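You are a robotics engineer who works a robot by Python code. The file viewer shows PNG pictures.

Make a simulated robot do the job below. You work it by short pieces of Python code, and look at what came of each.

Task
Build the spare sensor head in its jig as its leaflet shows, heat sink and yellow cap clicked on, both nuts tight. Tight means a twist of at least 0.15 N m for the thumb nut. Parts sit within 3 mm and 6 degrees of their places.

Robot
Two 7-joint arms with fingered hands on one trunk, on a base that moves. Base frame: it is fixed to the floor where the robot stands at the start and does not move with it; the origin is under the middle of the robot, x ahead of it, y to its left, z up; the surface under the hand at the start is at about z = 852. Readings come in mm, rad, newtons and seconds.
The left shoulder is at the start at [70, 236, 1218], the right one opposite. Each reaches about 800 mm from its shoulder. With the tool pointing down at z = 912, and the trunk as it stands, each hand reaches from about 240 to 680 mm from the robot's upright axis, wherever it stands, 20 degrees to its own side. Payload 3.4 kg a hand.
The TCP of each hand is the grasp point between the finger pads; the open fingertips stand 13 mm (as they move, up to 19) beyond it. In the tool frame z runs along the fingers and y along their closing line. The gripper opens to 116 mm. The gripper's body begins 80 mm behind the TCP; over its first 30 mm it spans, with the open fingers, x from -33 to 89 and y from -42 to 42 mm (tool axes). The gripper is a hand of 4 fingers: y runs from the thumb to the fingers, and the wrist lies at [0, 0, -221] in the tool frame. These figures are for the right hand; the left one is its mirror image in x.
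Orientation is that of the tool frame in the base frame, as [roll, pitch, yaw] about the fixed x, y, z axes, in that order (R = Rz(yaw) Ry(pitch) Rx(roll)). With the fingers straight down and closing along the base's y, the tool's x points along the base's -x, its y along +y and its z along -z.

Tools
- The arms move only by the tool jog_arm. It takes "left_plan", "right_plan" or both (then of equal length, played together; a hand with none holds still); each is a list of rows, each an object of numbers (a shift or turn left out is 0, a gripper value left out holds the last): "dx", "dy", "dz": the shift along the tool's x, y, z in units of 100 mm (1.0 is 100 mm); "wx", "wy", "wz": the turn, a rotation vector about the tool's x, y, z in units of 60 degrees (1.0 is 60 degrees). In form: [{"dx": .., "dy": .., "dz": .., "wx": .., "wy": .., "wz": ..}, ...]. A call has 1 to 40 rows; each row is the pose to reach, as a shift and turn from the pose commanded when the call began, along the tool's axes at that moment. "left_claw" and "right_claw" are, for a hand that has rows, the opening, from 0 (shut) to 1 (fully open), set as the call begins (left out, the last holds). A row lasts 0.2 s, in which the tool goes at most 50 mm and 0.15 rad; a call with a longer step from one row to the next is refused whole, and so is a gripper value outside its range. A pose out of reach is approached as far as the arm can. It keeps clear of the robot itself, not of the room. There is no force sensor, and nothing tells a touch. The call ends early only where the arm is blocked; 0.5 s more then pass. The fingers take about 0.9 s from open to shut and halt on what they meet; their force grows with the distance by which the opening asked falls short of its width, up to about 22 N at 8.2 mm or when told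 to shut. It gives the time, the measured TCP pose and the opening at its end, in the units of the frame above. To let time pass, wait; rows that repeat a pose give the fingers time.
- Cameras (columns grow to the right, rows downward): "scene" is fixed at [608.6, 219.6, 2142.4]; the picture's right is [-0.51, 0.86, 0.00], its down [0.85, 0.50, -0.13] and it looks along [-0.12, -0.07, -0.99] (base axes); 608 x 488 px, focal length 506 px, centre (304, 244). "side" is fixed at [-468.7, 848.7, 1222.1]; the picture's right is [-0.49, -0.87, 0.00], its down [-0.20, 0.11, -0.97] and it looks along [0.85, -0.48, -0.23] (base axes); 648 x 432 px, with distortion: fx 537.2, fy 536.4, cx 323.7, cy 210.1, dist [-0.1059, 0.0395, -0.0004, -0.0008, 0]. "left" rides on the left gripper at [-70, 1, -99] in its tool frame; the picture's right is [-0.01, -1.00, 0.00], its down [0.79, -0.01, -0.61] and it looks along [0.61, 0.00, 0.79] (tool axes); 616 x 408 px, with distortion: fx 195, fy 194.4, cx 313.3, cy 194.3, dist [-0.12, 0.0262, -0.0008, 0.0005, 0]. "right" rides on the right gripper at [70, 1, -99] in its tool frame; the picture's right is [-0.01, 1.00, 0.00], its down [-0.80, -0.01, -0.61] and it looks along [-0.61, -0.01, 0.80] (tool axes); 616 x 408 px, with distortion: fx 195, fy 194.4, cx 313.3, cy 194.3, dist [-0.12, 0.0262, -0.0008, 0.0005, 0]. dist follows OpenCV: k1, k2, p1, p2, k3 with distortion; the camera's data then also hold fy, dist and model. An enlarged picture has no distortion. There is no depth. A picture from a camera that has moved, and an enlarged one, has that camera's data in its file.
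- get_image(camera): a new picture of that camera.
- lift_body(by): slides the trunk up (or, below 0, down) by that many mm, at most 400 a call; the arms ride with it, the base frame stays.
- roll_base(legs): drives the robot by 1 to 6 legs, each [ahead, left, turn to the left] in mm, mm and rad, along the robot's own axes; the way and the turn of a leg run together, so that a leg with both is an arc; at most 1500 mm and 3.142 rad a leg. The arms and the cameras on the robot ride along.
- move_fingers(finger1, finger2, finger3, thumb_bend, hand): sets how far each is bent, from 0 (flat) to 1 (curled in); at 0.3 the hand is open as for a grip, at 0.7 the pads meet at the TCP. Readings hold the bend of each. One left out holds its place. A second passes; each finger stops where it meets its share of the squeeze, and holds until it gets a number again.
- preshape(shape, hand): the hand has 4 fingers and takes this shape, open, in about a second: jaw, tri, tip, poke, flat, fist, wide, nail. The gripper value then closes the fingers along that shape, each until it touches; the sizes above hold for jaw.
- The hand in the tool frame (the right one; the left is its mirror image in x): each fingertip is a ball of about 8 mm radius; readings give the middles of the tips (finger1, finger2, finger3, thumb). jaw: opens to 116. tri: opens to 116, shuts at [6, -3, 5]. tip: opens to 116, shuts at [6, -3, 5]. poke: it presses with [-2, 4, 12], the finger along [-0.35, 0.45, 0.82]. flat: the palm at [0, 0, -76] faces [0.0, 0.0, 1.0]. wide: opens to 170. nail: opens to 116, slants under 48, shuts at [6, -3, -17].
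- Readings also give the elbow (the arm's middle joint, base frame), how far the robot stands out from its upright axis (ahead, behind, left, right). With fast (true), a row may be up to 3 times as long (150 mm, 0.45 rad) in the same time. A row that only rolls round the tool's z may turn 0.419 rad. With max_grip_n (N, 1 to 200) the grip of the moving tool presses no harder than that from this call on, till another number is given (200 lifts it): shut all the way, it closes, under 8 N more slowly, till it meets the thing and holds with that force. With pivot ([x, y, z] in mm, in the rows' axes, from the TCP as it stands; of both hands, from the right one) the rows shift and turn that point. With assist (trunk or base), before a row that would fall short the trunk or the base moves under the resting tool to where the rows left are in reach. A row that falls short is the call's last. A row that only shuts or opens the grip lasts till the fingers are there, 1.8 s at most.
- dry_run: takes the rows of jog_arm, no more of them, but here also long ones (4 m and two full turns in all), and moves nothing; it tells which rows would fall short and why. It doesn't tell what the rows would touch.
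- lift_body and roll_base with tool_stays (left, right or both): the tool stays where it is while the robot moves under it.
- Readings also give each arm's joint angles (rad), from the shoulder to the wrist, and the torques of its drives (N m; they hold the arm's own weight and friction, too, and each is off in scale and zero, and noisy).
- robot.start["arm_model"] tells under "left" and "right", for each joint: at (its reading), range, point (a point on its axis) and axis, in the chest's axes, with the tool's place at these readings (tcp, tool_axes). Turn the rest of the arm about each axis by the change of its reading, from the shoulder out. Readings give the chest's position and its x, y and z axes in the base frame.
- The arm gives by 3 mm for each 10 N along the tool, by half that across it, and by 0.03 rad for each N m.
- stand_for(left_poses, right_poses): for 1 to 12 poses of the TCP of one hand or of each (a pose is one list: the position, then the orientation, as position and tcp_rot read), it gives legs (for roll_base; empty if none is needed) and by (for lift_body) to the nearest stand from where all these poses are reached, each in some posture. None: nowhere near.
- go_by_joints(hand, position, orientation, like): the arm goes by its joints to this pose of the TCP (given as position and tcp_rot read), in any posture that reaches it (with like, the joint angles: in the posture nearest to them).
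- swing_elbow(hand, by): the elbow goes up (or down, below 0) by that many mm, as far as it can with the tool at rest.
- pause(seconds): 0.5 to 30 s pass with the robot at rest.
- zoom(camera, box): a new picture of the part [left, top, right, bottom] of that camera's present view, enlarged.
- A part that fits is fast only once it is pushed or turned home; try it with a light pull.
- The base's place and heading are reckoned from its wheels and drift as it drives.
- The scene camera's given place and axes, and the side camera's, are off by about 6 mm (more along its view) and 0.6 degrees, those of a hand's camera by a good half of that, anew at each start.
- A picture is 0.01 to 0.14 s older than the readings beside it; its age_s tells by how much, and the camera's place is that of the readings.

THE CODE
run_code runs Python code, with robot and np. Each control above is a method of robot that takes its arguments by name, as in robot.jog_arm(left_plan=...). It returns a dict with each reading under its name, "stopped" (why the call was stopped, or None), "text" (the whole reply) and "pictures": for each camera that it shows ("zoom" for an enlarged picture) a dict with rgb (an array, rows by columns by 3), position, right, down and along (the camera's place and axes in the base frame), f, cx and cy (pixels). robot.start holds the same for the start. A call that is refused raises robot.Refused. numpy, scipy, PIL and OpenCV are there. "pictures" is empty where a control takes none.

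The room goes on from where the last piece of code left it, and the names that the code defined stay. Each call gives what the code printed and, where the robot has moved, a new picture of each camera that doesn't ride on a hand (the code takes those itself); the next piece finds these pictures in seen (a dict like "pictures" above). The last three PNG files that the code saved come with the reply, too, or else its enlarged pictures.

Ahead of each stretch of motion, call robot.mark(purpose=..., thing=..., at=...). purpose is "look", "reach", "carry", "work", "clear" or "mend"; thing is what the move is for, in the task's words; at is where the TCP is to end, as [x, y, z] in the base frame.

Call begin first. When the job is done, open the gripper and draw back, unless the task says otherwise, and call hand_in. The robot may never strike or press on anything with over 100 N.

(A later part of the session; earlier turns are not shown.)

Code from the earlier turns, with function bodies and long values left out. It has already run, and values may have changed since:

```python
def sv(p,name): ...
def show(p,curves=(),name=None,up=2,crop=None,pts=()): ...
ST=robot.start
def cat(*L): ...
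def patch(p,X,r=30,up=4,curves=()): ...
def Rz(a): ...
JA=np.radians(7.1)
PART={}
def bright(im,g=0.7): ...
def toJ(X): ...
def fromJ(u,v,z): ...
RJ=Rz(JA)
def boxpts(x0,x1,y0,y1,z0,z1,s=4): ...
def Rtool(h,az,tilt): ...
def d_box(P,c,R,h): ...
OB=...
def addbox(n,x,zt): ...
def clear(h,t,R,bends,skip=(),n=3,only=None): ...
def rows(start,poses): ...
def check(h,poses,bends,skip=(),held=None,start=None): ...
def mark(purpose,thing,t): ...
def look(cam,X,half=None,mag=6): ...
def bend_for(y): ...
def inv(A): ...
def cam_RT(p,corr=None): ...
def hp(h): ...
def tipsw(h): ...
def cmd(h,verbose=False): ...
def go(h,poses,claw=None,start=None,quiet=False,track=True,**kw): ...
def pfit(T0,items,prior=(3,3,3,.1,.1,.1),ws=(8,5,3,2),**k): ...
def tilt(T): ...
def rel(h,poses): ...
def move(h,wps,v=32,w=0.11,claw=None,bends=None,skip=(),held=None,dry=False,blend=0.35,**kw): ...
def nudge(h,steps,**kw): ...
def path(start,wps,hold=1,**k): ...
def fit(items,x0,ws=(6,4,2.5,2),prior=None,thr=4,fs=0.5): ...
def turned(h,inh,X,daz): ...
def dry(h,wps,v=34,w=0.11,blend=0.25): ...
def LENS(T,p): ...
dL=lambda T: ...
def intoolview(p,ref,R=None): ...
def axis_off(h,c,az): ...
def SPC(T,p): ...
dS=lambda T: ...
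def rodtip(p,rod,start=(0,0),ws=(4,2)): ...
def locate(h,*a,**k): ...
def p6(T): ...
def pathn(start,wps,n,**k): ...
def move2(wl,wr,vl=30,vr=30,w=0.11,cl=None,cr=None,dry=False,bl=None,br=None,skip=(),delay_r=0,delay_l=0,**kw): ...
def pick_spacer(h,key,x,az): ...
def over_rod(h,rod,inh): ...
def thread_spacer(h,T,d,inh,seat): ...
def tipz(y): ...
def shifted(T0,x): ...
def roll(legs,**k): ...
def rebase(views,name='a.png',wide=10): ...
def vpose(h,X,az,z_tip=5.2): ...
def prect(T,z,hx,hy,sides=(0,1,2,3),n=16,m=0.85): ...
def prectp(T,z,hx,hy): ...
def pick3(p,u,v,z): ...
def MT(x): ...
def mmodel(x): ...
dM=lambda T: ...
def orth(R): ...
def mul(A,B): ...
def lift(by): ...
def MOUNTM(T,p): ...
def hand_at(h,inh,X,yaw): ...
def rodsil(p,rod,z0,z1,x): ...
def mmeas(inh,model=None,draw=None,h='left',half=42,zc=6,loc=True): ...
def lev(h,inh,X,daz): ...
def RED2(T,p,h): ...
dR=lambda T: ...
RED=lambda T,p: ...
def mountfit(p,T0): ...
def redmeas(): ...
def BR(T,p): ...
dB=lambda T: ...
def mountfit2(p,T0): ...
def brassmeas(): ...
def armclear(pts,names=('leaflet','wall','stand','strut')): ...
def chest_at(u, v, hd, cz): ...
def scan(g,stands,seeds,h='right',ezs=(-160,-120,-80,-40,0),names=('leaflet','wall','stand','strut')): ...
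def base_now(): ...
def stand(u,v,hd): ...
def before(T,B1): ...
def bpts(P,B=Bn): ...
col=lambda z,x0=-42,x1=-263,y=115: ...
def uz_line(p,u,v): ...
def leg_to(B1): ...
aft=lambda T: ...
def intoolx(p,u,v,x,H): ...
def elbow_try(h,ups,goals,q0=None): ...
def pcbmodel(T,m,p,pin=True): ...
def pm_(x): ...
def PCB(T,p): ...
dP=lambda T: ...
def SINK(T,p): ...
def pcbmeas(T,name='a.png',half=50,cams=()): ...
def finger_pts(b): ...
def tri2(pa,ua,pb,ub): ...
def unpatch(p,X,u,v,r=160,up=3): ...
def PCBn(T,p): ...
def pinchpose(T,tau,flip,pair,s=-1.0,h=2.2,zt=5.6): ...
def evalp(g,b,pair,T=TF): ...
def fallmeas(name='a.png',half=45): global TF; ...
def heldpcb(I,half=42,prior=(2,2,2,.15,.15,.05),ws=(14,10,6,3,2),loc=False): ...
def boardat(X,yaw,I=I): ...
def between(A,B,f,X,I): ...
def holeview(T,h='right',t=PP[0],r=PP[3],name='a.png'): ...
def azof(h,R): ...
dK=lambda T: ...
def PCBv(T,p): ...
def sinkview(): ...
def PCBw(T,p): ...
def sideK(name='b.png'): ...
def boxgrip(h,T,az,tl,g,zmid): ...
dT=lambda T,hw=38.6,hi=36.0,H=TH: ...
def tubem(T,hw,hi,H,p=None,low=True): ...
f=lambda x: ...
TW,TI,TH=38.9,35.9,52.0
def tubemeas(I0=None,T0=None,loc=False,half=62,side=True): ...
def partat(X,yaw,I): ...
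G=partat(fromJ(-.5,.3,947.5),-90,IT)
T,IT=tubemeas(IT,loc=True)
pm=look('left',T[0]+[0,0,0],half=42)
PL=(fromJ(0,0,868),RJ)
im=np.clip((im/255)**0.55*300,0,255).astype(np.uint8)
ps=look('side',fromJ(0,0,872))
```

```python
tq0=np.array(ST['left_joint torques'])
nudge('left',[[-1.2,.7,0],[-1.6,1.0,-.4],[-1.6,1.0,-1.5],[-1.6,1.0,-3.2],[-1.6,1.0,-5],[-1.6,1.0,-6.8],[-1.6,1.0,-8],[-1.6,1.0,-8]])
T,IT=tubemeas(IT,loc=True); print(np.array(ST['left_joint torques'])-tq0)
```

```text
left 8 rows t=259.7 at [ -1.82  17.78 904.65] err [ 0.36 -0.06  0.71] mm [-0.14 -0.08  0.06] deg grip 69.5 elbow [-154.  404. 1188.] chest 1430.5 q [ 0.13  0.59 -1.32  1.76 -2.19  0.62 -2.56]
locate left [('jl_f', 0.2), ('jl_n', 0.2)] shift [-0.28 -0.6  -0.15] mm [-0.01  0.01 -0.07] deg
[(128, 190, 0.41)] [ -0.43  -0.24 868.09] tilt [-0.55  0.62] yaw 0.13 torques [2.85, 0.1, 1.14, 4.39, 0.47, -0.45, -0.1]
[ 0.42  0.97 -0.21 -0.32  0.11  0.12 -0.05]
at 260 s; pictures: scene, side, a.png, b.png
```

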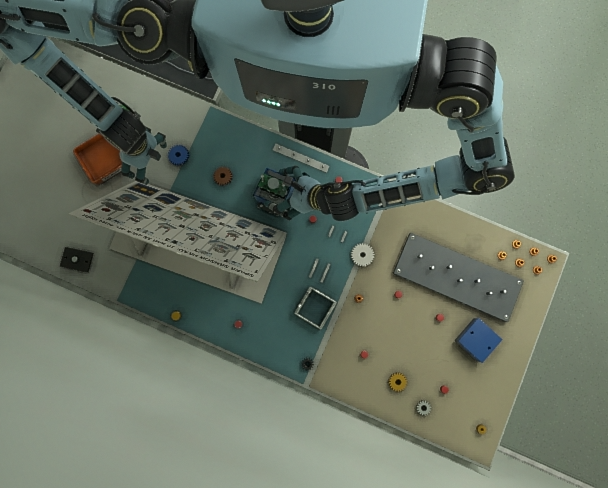

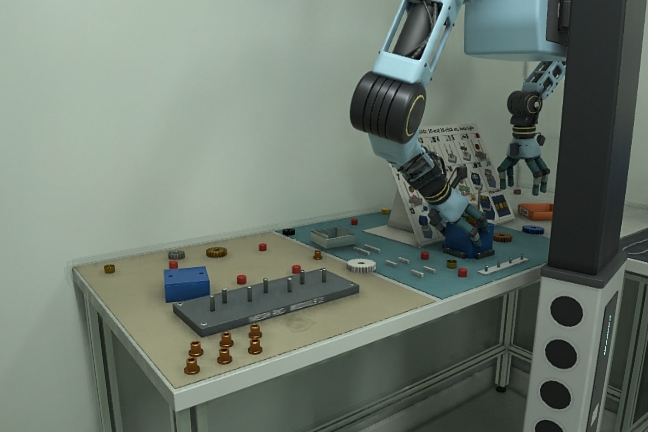

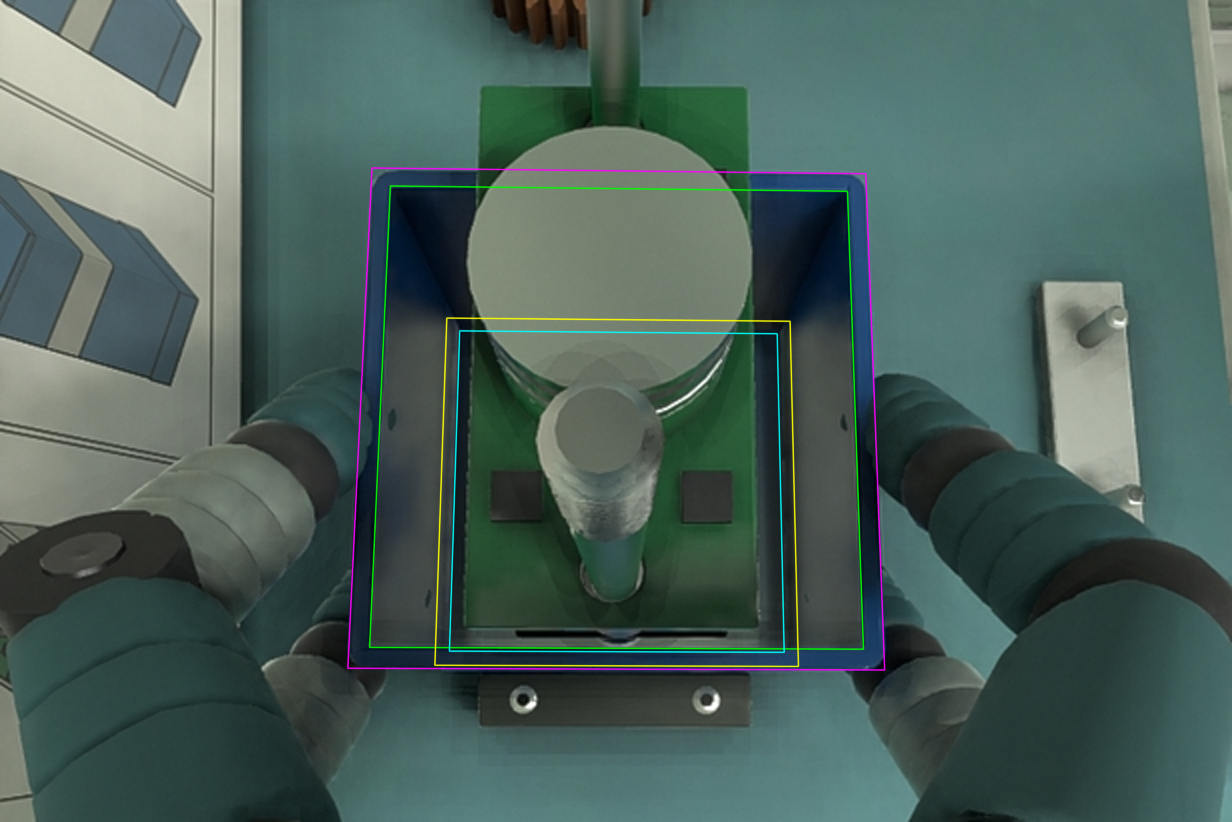

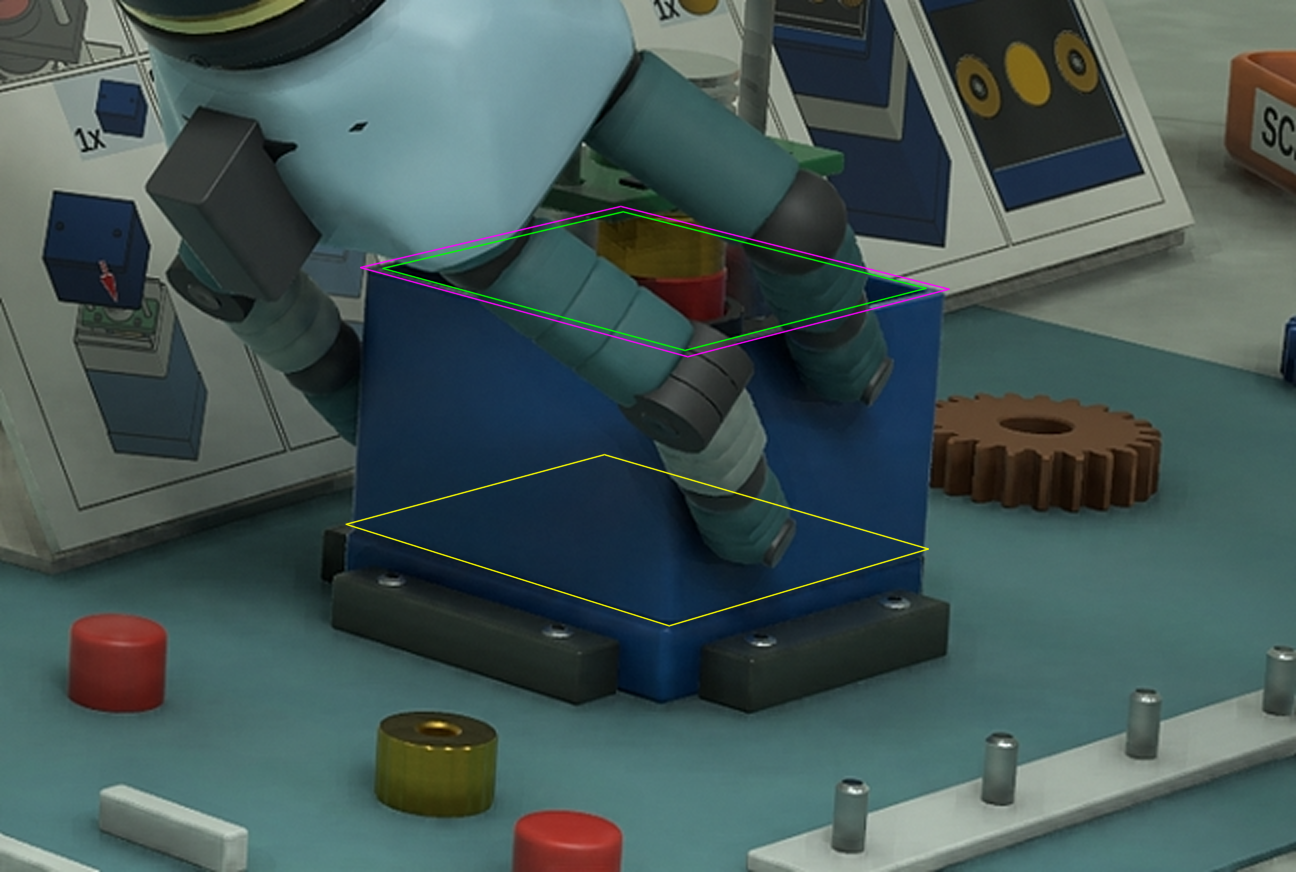

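```python
OB['tubeJ']=lambda P:d_box(P,fromJ(-0.4,0,894),RJ,np.array([39,39,26]))
x=PART['frame']; TF=(np.array([x[0],x[1],857.2]),Rz(x[3])); FH=20.0
Gf=boxgrip('left',TF,180,12,5,11.0); pref=(Gf[0]-Gf[1][:,2]*25+[0,0,30],Gf[1])
HL=hp('left')
w_in=[(HL[0]-HL[1][:,2]*105,HL[1]),(fromJ(45,190,985),Rtool('left',115,36)),(fromJ(150,228,960),Rtool('left',158,20)),pref]
move('left',w_in,v=32,bends=[.34]*4,dry=True)
print(clear('left',*Gf,[.34]*4,skip=('frame',)))
IF=mul(inv(Gf),TF)
w_all=w_in+[Gf,(Gf[0]+[0,0,50],Gf[1]),partat(fromJ(90,170,1000),-50,IF),partat(fromJ(0,0,1012),-90,IF),partat(fromJ(0,0,920),-90,IF)]
print(dry('left',w_all,v=48,w=0.148)); print(clear('left',*w_all[-1],[.44]*4))
p=look('side',TF[0]+[0,0,10]); p2=look('scene',TF[0],half=60)
sv(bright(show(p,[prectp(TF,0,38.9,38.9),prectp(TF,20,38.9,38.9)])),'a.png'); sv(bright(show(p2,[])),'b.png')
```

```text
clear [(9.1, 'tubeJ', 0, [19.0, 59.0, -14.0]), (19.1, 'jigbars', 0, [19.0, 60.0, 5.0]), (19.9, 'rodL', 0, [-33.0, 2.0, -77.0]), (20.0, 'base', 0, [19.0, 60.0, 5.0])]
22 every row is in reach [ 0.29  0.38 -0.86  1.6  -2.76  1.33 -1.13] 0.0 elbow [ -90.  369. 1186.]
[(4.5, 'table', [19.0, 60.0, 5.0]), (35.1, 'o11', [19.0, 59.0, -8.0]), (62.5, 'stand', [-19.0, -60.0, 5.0])]
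(31, 'every row is in reach')
[(1.8, 'tubeJ', [19.0, -46.0, 5.0]), (13.8, 'rodL', [12.0, -2.0, -77.0]), (20.2, 'pcb', [-19.0, -46.0, 5.0])]
at 260 s; pictures: scene, side, a.png, b.png
```

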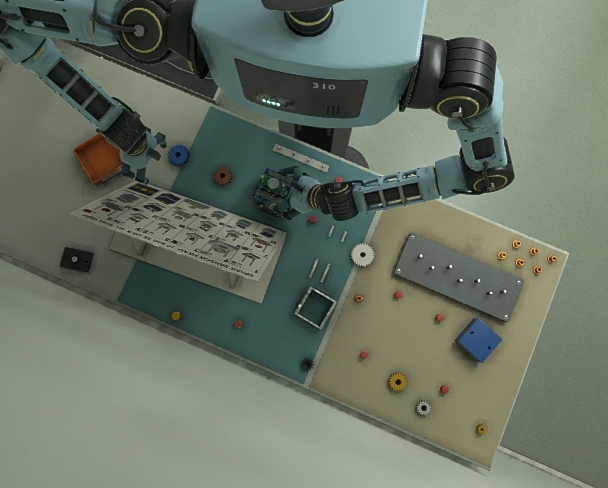

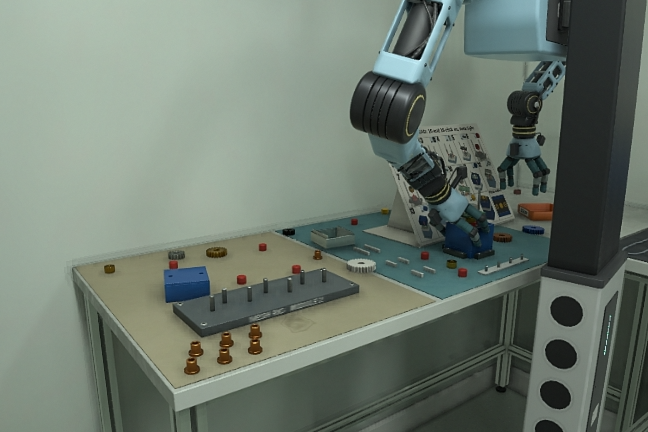

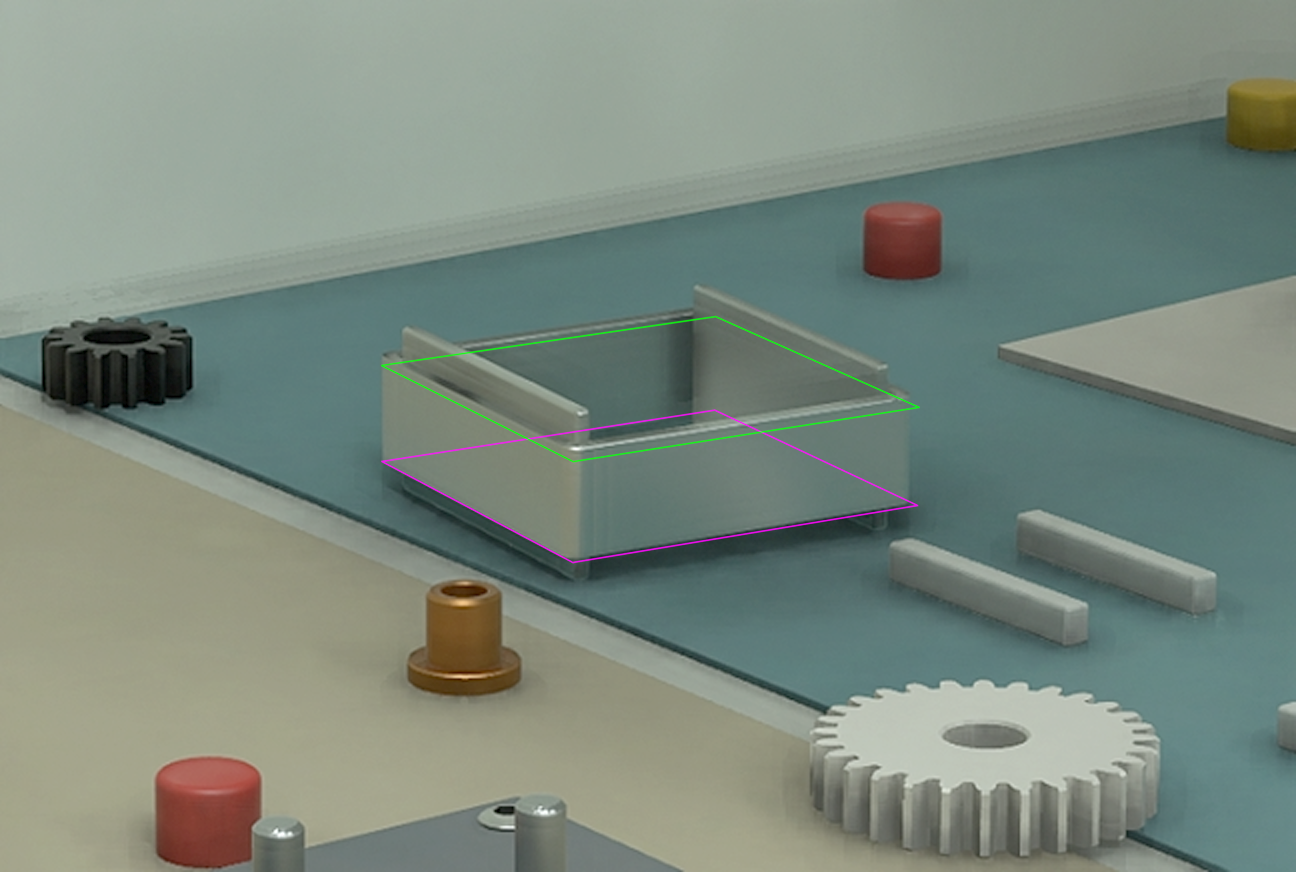

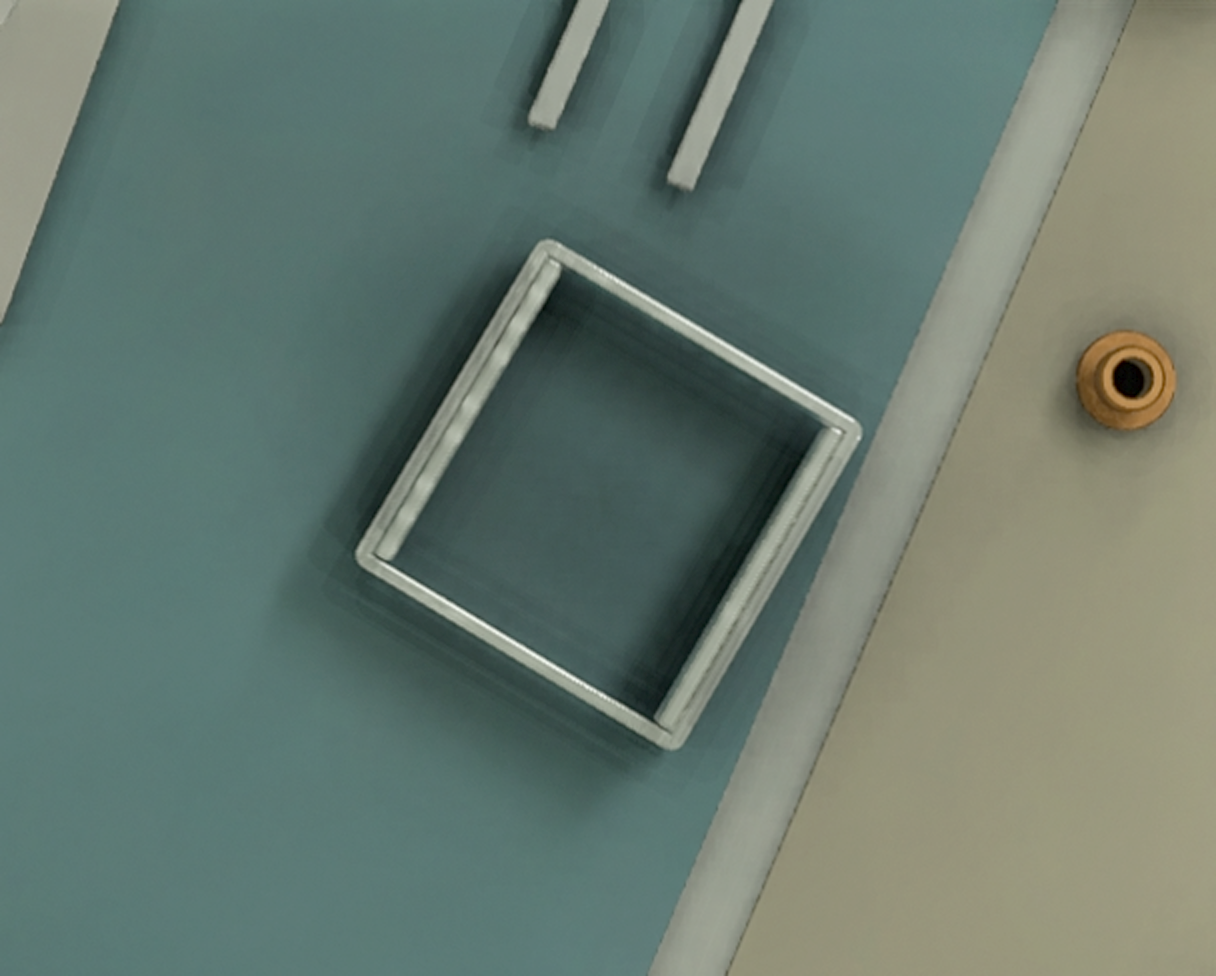

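```python
FH=22.6
Gf=boxgrip('left',TF,180,12,5,13.0); pref=(Gf[0]-Gf[1][:,2]*25+[0,0,30],Gf[1])
mark('clear','blue tube',w_in[0][0])
C=cmd('left'); go('left',[(C[0]+[0,0,.5],C[1])],claw=0.95,start=C); print(ST['left_fingertips'])
HL=hp('left')
w_in=[(HL[0]-HL[1][:,2]*105,HL[1]),(fromJ(45,190,985),Rtool('left',115,36)),(fromJ(150,228,960),Rtool('left',158,20)),pref]
mark('reach','grey frame',Gf[0])
move('left',w_in,v=32,bends=[.33]*4)
ps=look('side',fromJ(0,0,915)); sv(bright(show(ps,[])),'b.png')
pm=look('left',TF[0]+[0,0,15],half=58)
dF=lambda T,hw=38.9,hi=35.9,H=FH,lx=35.0,ly0=32.0,ly1=35.0,lh=5.2:[prectp(T,H,hw,hw),prectp(T,H,hi,hi),prectp(T,0,hw,hw)]+[prectp((T[0]+T[1][:,1]*s*(ly0+ly1)/2,T[1]),z,lx,(ly1-ly0)/2) for z in (H+lh,-lh) for s in(1,-1)]
show(pm,dF(TF),name='a.png')
```

```text
left 1 rows t=260.9 at [ -1.77  18.18 904.85] err [0.19 0.39 0.11] mm [-0.03 -0.08  0.04] deg grip 110.6 elbow [-154.  404. 1188.] chest 1430.5 q [ 0.13  0.59 -1.32  1.76 -2.19  0.63 -2.56]
[[-18.8, 63.9, 3.2], [19.4, 64.2, 4.1], [19.3, -63.6, 5.1], [-19.6, -64.3, 4.9]]
clear [(10.4, 'tubeJ', 0, [19.0, 59.0, -14.0]), (19.9, 'jigbars', 0, [19.0, 62.0, 5.0]), (20.7, 'rodL', 0, [-33.0, 2.0, -77.0]), (21.8, 'base', 0, [19.0, 62.0, 5.0])]
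left 22 rows t=265.6 at [219.94 216.42 930.09] err [0.95 1.76 0.12] mm [0.13 0.03 0.03] deg grip 110.8 elbow [ -78.  385. 1193.] chest 1432.8 q [ 0.35  0.42 -0.95  1.61 -2.71  1.31 -1.06]
at 266 s; pictures: scene, side, b.png, a.png
```

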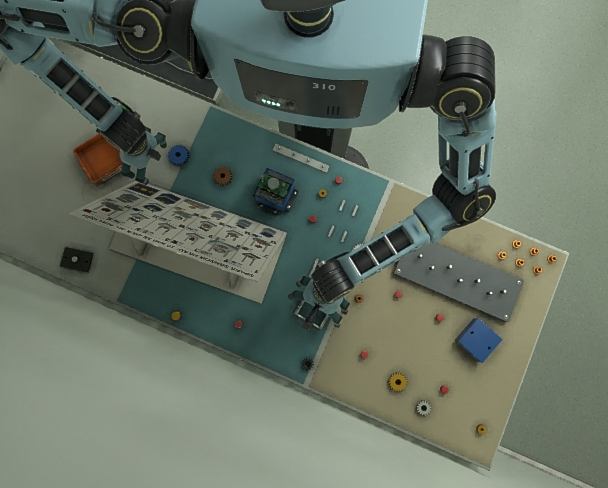

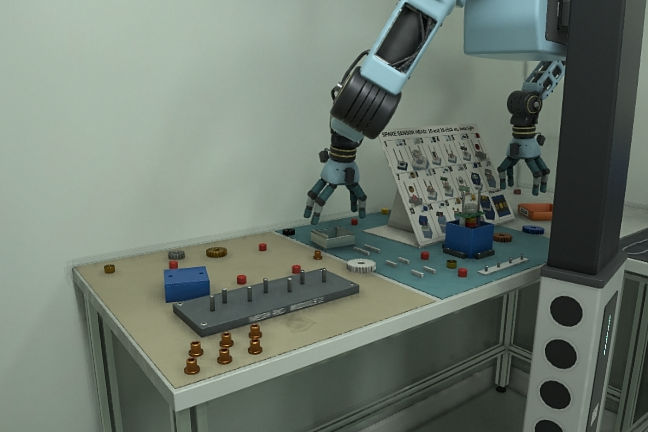

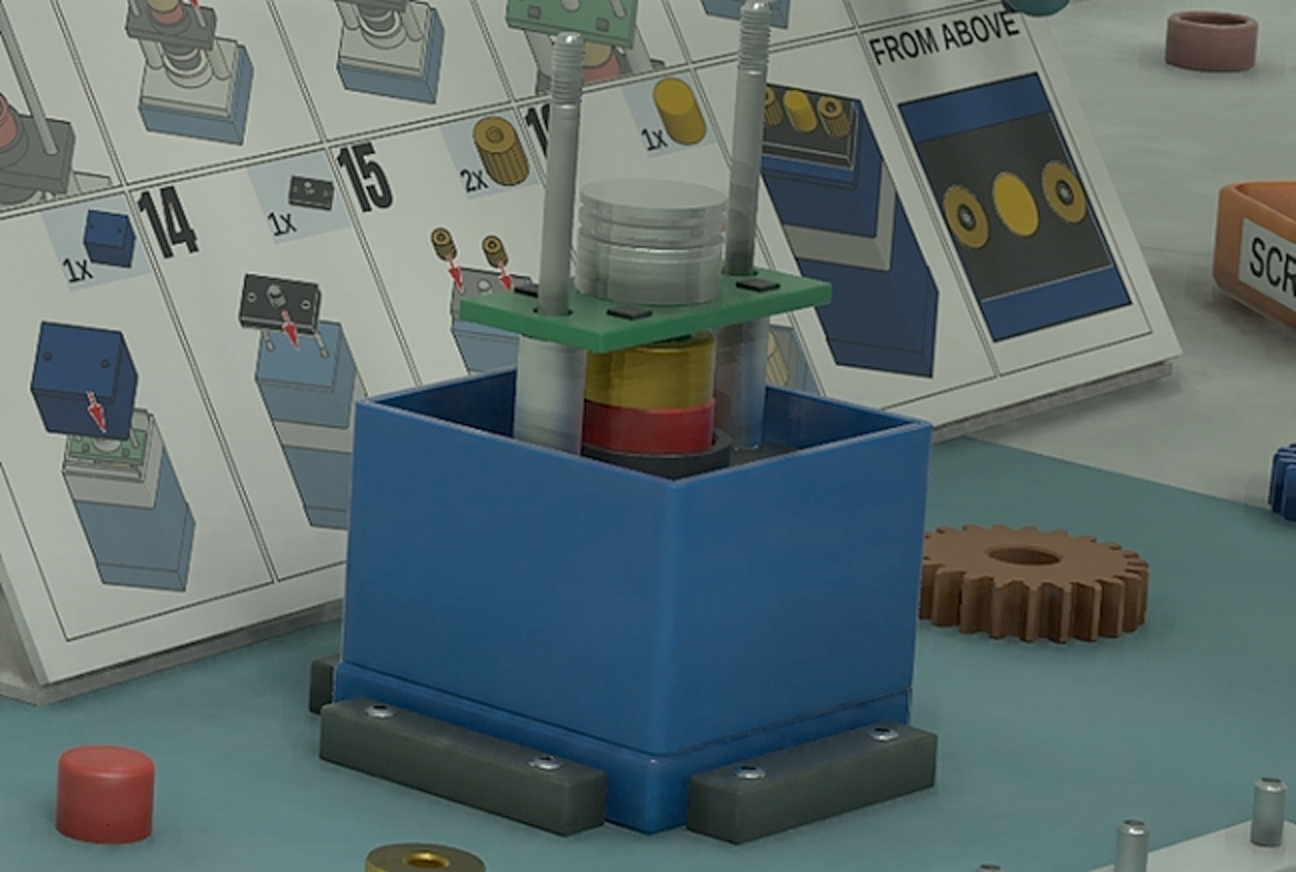

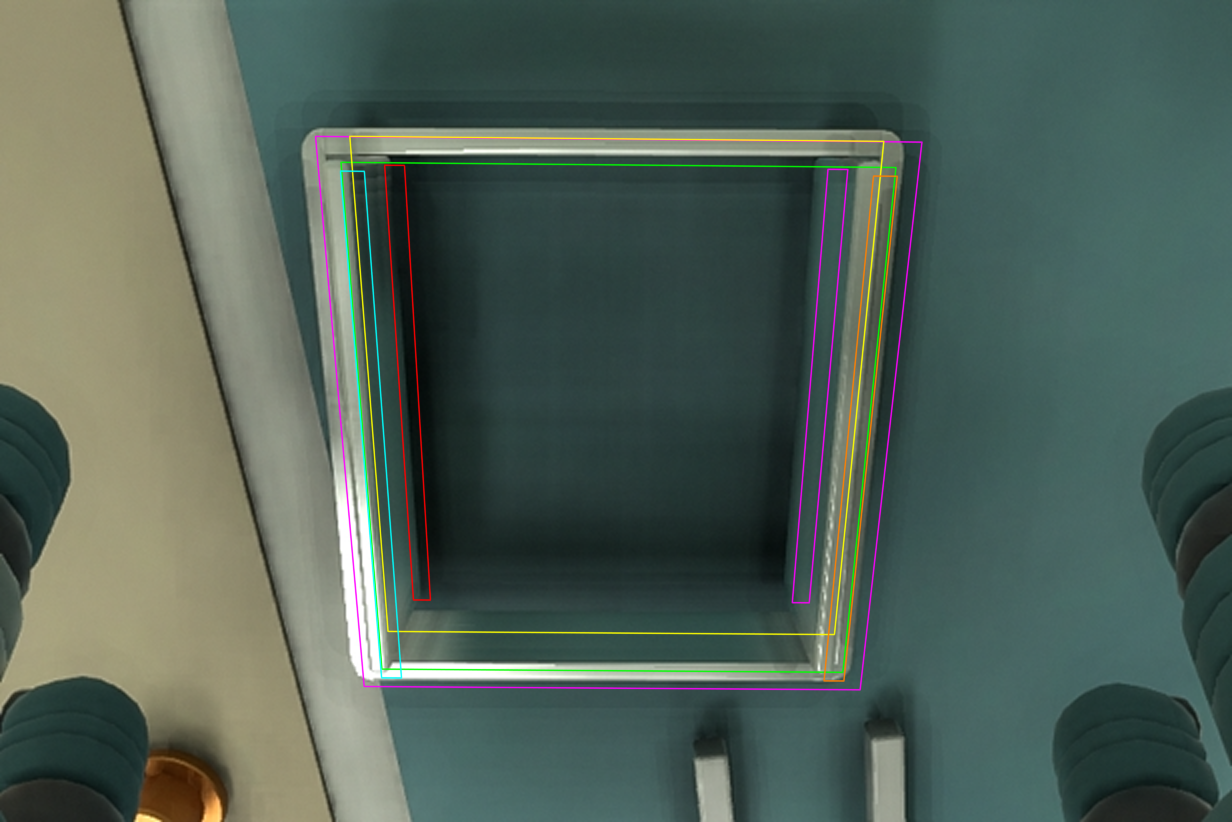

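```python
def framem(T,p,hw=38.9,hi=35.9,H=FH,ly0=32.3,lh=5.2):
    L=[prect(T,H-.3,hw,hw,n=20,m=.8),prect(T,H-.2,hi,hi,sides=(0,2),n=16,m=.7)]
    o=T[1].T@(cam_RT(p)[1]-T[0])
    for s,sg in ((1,1),(3,-1)):
        if o[1]*sg<ly0-10: L.append(prect(T,-lh+.3,33,ly0,sides=(s,),n=14,m=.8))
    for s,sg in ((0,1),(2,-1)):
        if o[0]*sg<hi-10: L.append(prect(T,0,hi,hi,sides=(s,),n=10,m=.6))
        if o[0]*sg>hw+12: L.append(prect(T,0.3,hw,hw,sides=(s,),n=14,m=.8))
    return cat(*L)
x0=np.r_[(TF[0]+RJ@[1.2,2.0,0])[:2],0.0,38.9,35.9,FH,32.3]
f=lambda x:framem((np.array([x[0],x[1],857.2]),Rz(x[2])),pm,x[3],x[4],x[5],x[6])
xf=fit([(pm,f)],x0,ws=(6,4,3,2),prior=(5,5,.1,1,1,1,2),thr=2); print(fit.info,toJ(np.r_[xf[:2],0]),np.degrees(xf[2]-JA),xf[3:])
TF2=(np.array([xf[0],xf[1],857.2]),Rz(xf[2])); pz=look('left',TF2[0]+[0,0,15],half=44); show(pz,dF(TF2,xf[3],xf[4],xf[5],35.2,xf[6],35.2),name='a.png')
ps=look('side',TF2[0]+[0,0,15]); show(ps,dF(TF2,xf[3],xf[4],xf[5],35.2,xf[6],35.2),name='b.png')
```

```text
[(140, 150, 0.24)] [231.55 215.31   0.  ] -7.001180478224088 [38.9  35.9  22.46 32.04]
at 266 s; pictures: a.png, b.png
```

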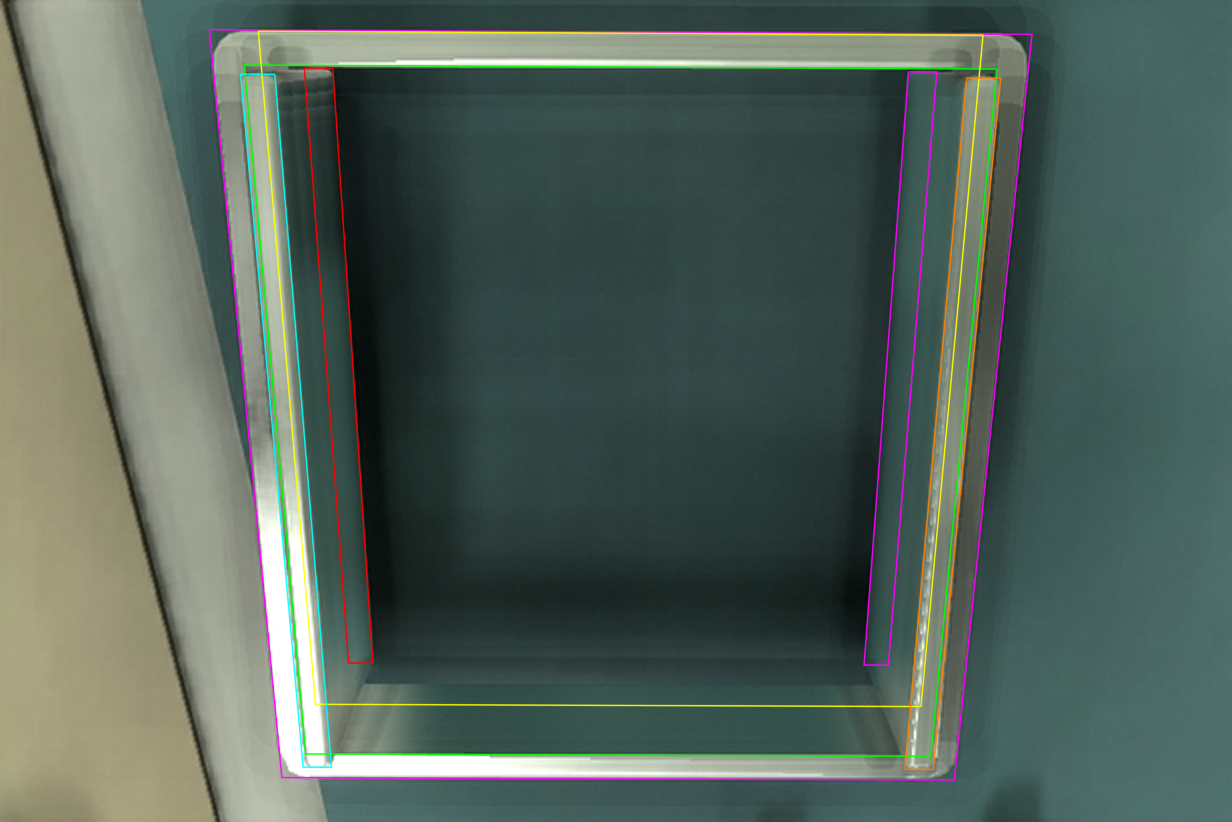

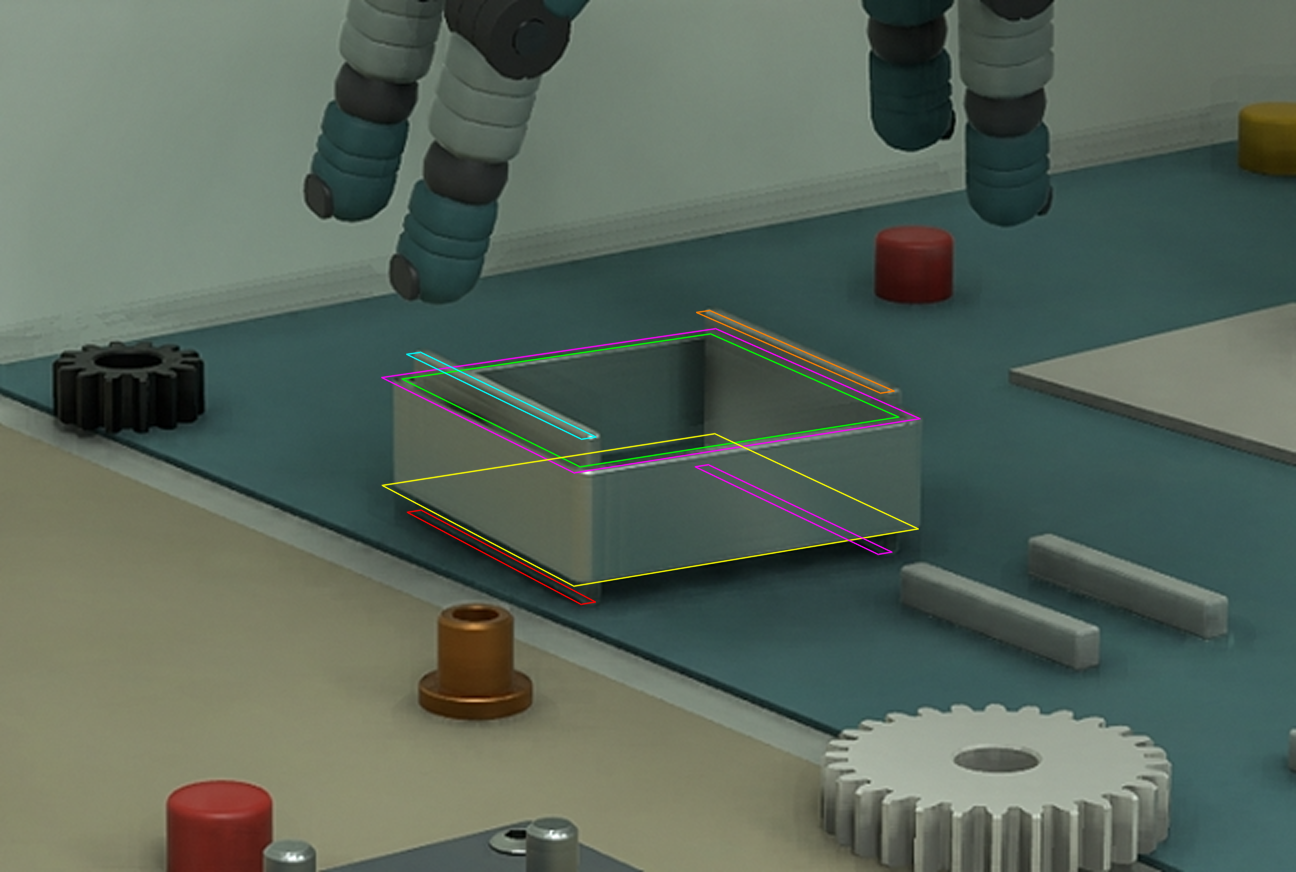

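```python
FH=22.5; TF=TF2; Gf=boxgrip('left',TF,180,12,4,12.5)
addbox('frame',[xf[0],xf[1],0,xf[2],38.9,38.9],880)
mark('reach','grey frame',Gf[0])
move('left',[Gf],v=24,claw=0.82,bends=[bend_for(55.5)]*4)
C=cmd('left'); go('left',[C],claw=0.0,start=C)
dF=lambda T,hw=38.9,hi=35.9,H=FH,lx=35.0,ly0=32.05,ly1=35.0,lh=5.2:[prectp(T,H,hw,hw),prectp(T,H,hi,hi),prectp(T,0,hw,hw)]+[prectp((T[0]+T[1][:,1]*s*(ly0+ly1)/2,T[1]),z,lx,(ly1-ly0)/2) for z in (H+lh,-lh) for s in(1,-1)]
def pmeas(model,draw,I0=None,T0=None,loc=False,half=58,zc=12,h='left',mod=90,ws=(8,5,3,2)):
    if loc: locate(h,look(h,fromJ(0,0,865),half=75))
    H=hp(h); T0=T0 or mul(H,I0); pm=look(h,T0[0]+[0,0,zc],half=half)
    T=pfit(T0,[(pm,lambda T:model(T,pm))],prior=(3,3,3,.1,.1,.1),ws=ws,thr=2); I=mul(inv(H),T)
    print(fit.info,toJ(T[0]),'tilt',tilt(T),'yaw %.2f'%((np.degrees(np.arctan2(T[1][1,0],T[1][0,0])-JA)+mod/2)%mod-mod/2),'torques',ST[h+'_joint torques'])
    show(pm,draw(T),name='a.png'); ps=look('side',T[0]+[0,0,zc/2]); sv(bright(show(ps,draw(T))),'b.png'); pmeas.P=(pm,ps)
    return T,I
fm=lambda T,p:framem(T,p,H=FH,ly0=32.05)
T,IF=pmeas(fm,dF,T0=TF); print(((tipsw('left')-T[0])@T[1]).round(1))
```

```text
clear [(6.0, 'table', 4, [19.0, 56.0, 5.0]), (8.0, 'frame', 4, [19.0, 56.0, -11.0]), (37.9, 'o11', 4, [19.0, 56.0, -8.0]), (68.8, 'stand', 4, [-19.0, -56.0, 5.0])]
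left 6 rows t=267.1 at [225.18 215.17 874.15] err [-0.5   0.15 -0.91] mm [0.11 0.17 0.15] deg grip 94.6 elbow [ -65.  373. 1193.] chest 1431.1 q [ 0.4   0.37 -1.04  1.38 -2.71  1.13 -1.05]
left 1 rows t=268.5 at [225.18 215.38 874.06] err [-0.23  0.22 -0.59] mm [0.13 0.16 0.12] deg grip 70.9 elbow [ -65.  373. 1193.] chest 1431.1 q [ 0.4   0.37 -1.04  1.38 -2.71  1.13 -1.05]
[(141, 150, 0.28)] [231.4  214.81 856.66] tilt [0.04 0.2 ] yaw -7.40 torques [8.17, -1.13, 2.88, 3.42, -0.16, -0.1, -0.01]
[[ 13.3  43.9  17. ]
 [-24.1  43.6   8.5]
 [-22.9 -43.4   9.4]
 [ 14.2 -44.5  16.9]]
at 269 s; pictures: scene, side, a.png, b.png
```

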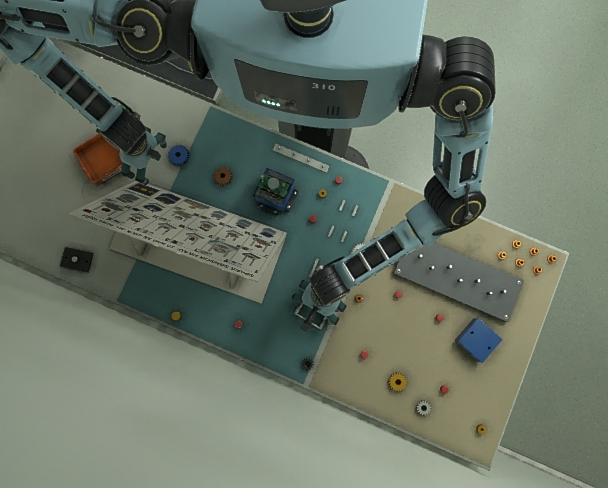

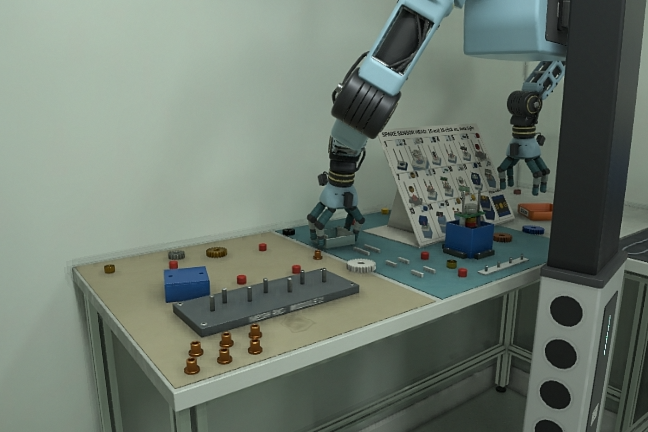

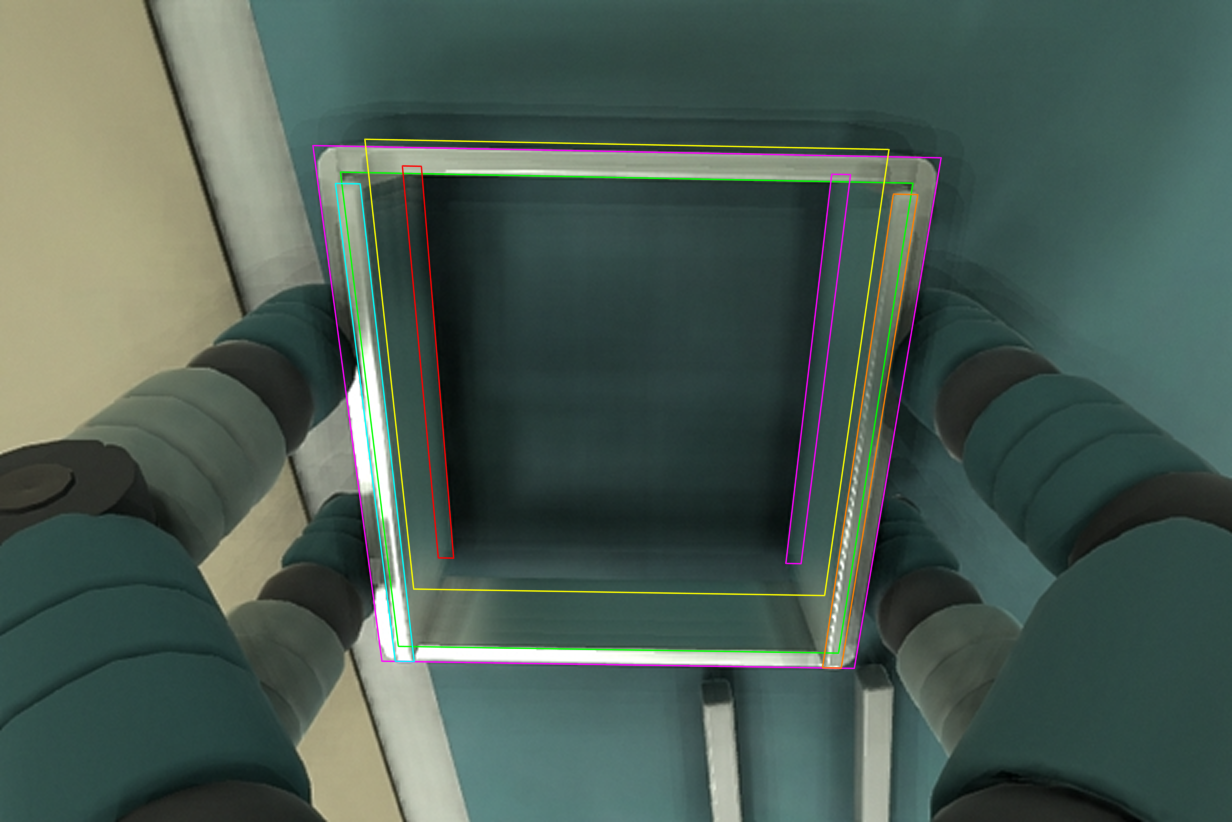

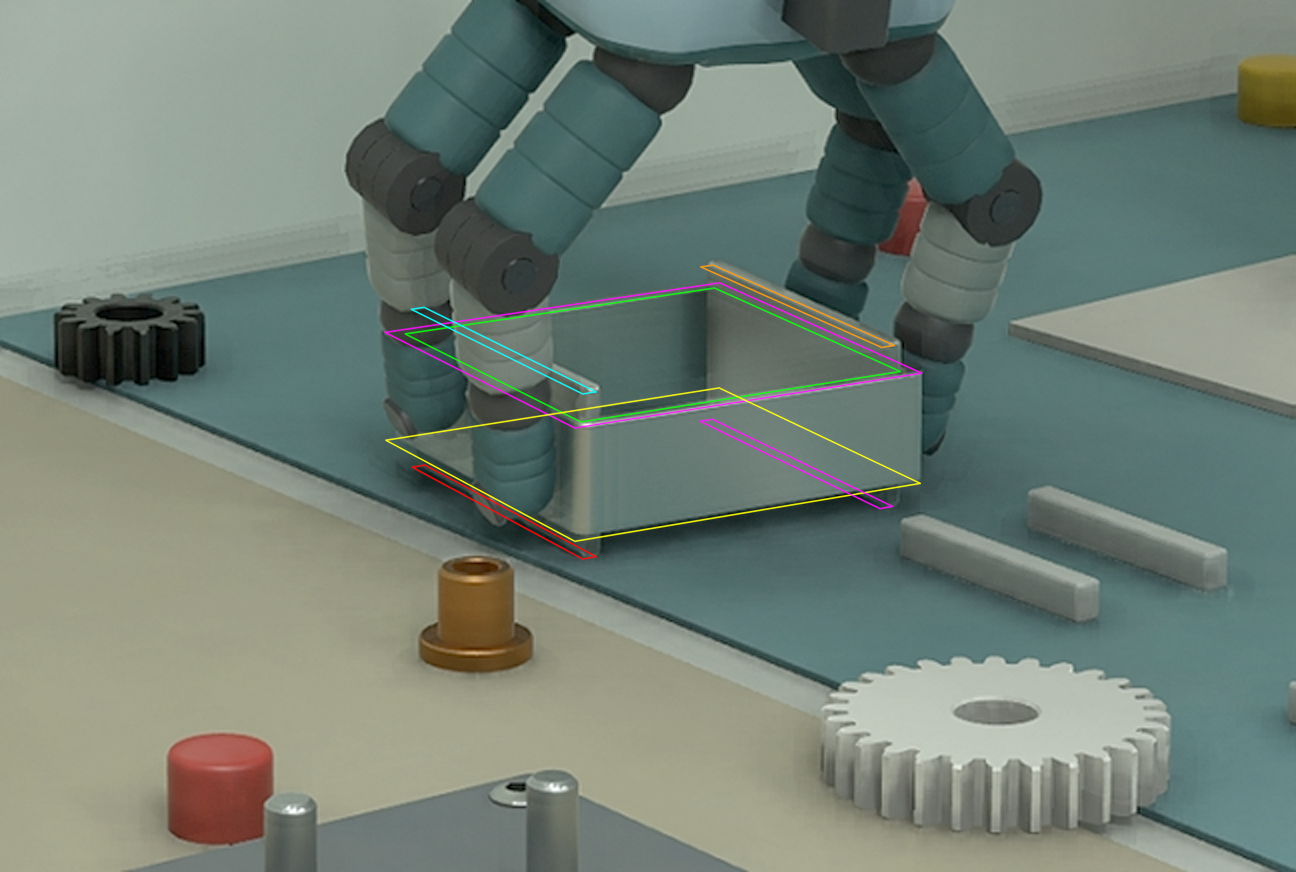

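```python
fp=boxpts(-38.9,38.9,-38.9,38.9,0,FH,s=3)[:,:3]; fp=fp[(np.abs(fp[:,:2]).max(1)>38.8)]; fp=np.r_[fp,fp*[TI/TW,TI/TW,1],boxpts(-35,35,32,35,-5.2,0)[:,:3],boxpts(-35,35,-35,-32,-5.2,0)[:,:3]]; heldF=IF[0]+fp@IF[1].T
HL=hp('left'); Hov=partat(fromJ(-.3,0,1008),-90,IF); Lo=partat(fromJ(-.2,-.2,949),-90,IF)
w1=[(HL[0]+[0,0,40],HL[1]),partat(fromJ(95,195,985),-45,IF),partat(fromJ(14,55,1018),-84,IF),Hov]
pp=path(HL,w1,v=32,hold=0)+path(Hov,[Lo],v=20)
print(check('left',pp,[.44]*4,held=heldF,skip=('frame','table'),start=HL))
q,C=rel('left',pp); tx=robot.dry_run(left_plan=rows(C,q))['text'].split('\n')[0]; print(len(pp),tx)
if 'every row' in tx:
    mark('carry','grey frame',partat(fromJ(-.3,0,920),-90,IF)[0])
    go('left',q,start=C); del OB['frame']
    T,IF=pmeas(fm,dF,IF,loc=True)
```

```text
[(5.5, 'held:rodL', 22), (5.6, 'held:rodR', 20), (5.8, 'held:pcb', 24), (9.7, 'held:sp3', 24), (9.8, 'held:sp2', 24), (17.9, 'held:sink', 23)]
26 every row is in reach
left 26 rows t=273.9 at [ -1.45   6.44 966.59] err [-1.09  0.37 -0.17] mm [ 0.23 -0.17  0.21] deg grip 70.8 elbow [ -61.  352. 1190.] chest 1430.0 q [ 0.46  0.3  -1.64  1.98 -2.68  1.44 -1.7 ]
locate left [('jr_f', 0.2), ('jr_n', 0.2)] shift [ 0.35 -1.19  0.46] mm [-0.03 -0.01 -0.1 ] deg
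[(133, 150, 0.37)] [ -0.82  -1.07 949.47] tilt [-0.14 -0.07] yaw 0.06 torques [3.81, -3.24, 2.2, 4.49, -0.01, -0.35, -0.04]
at 274 s; pictures: scene, side, a.png, b.png
```

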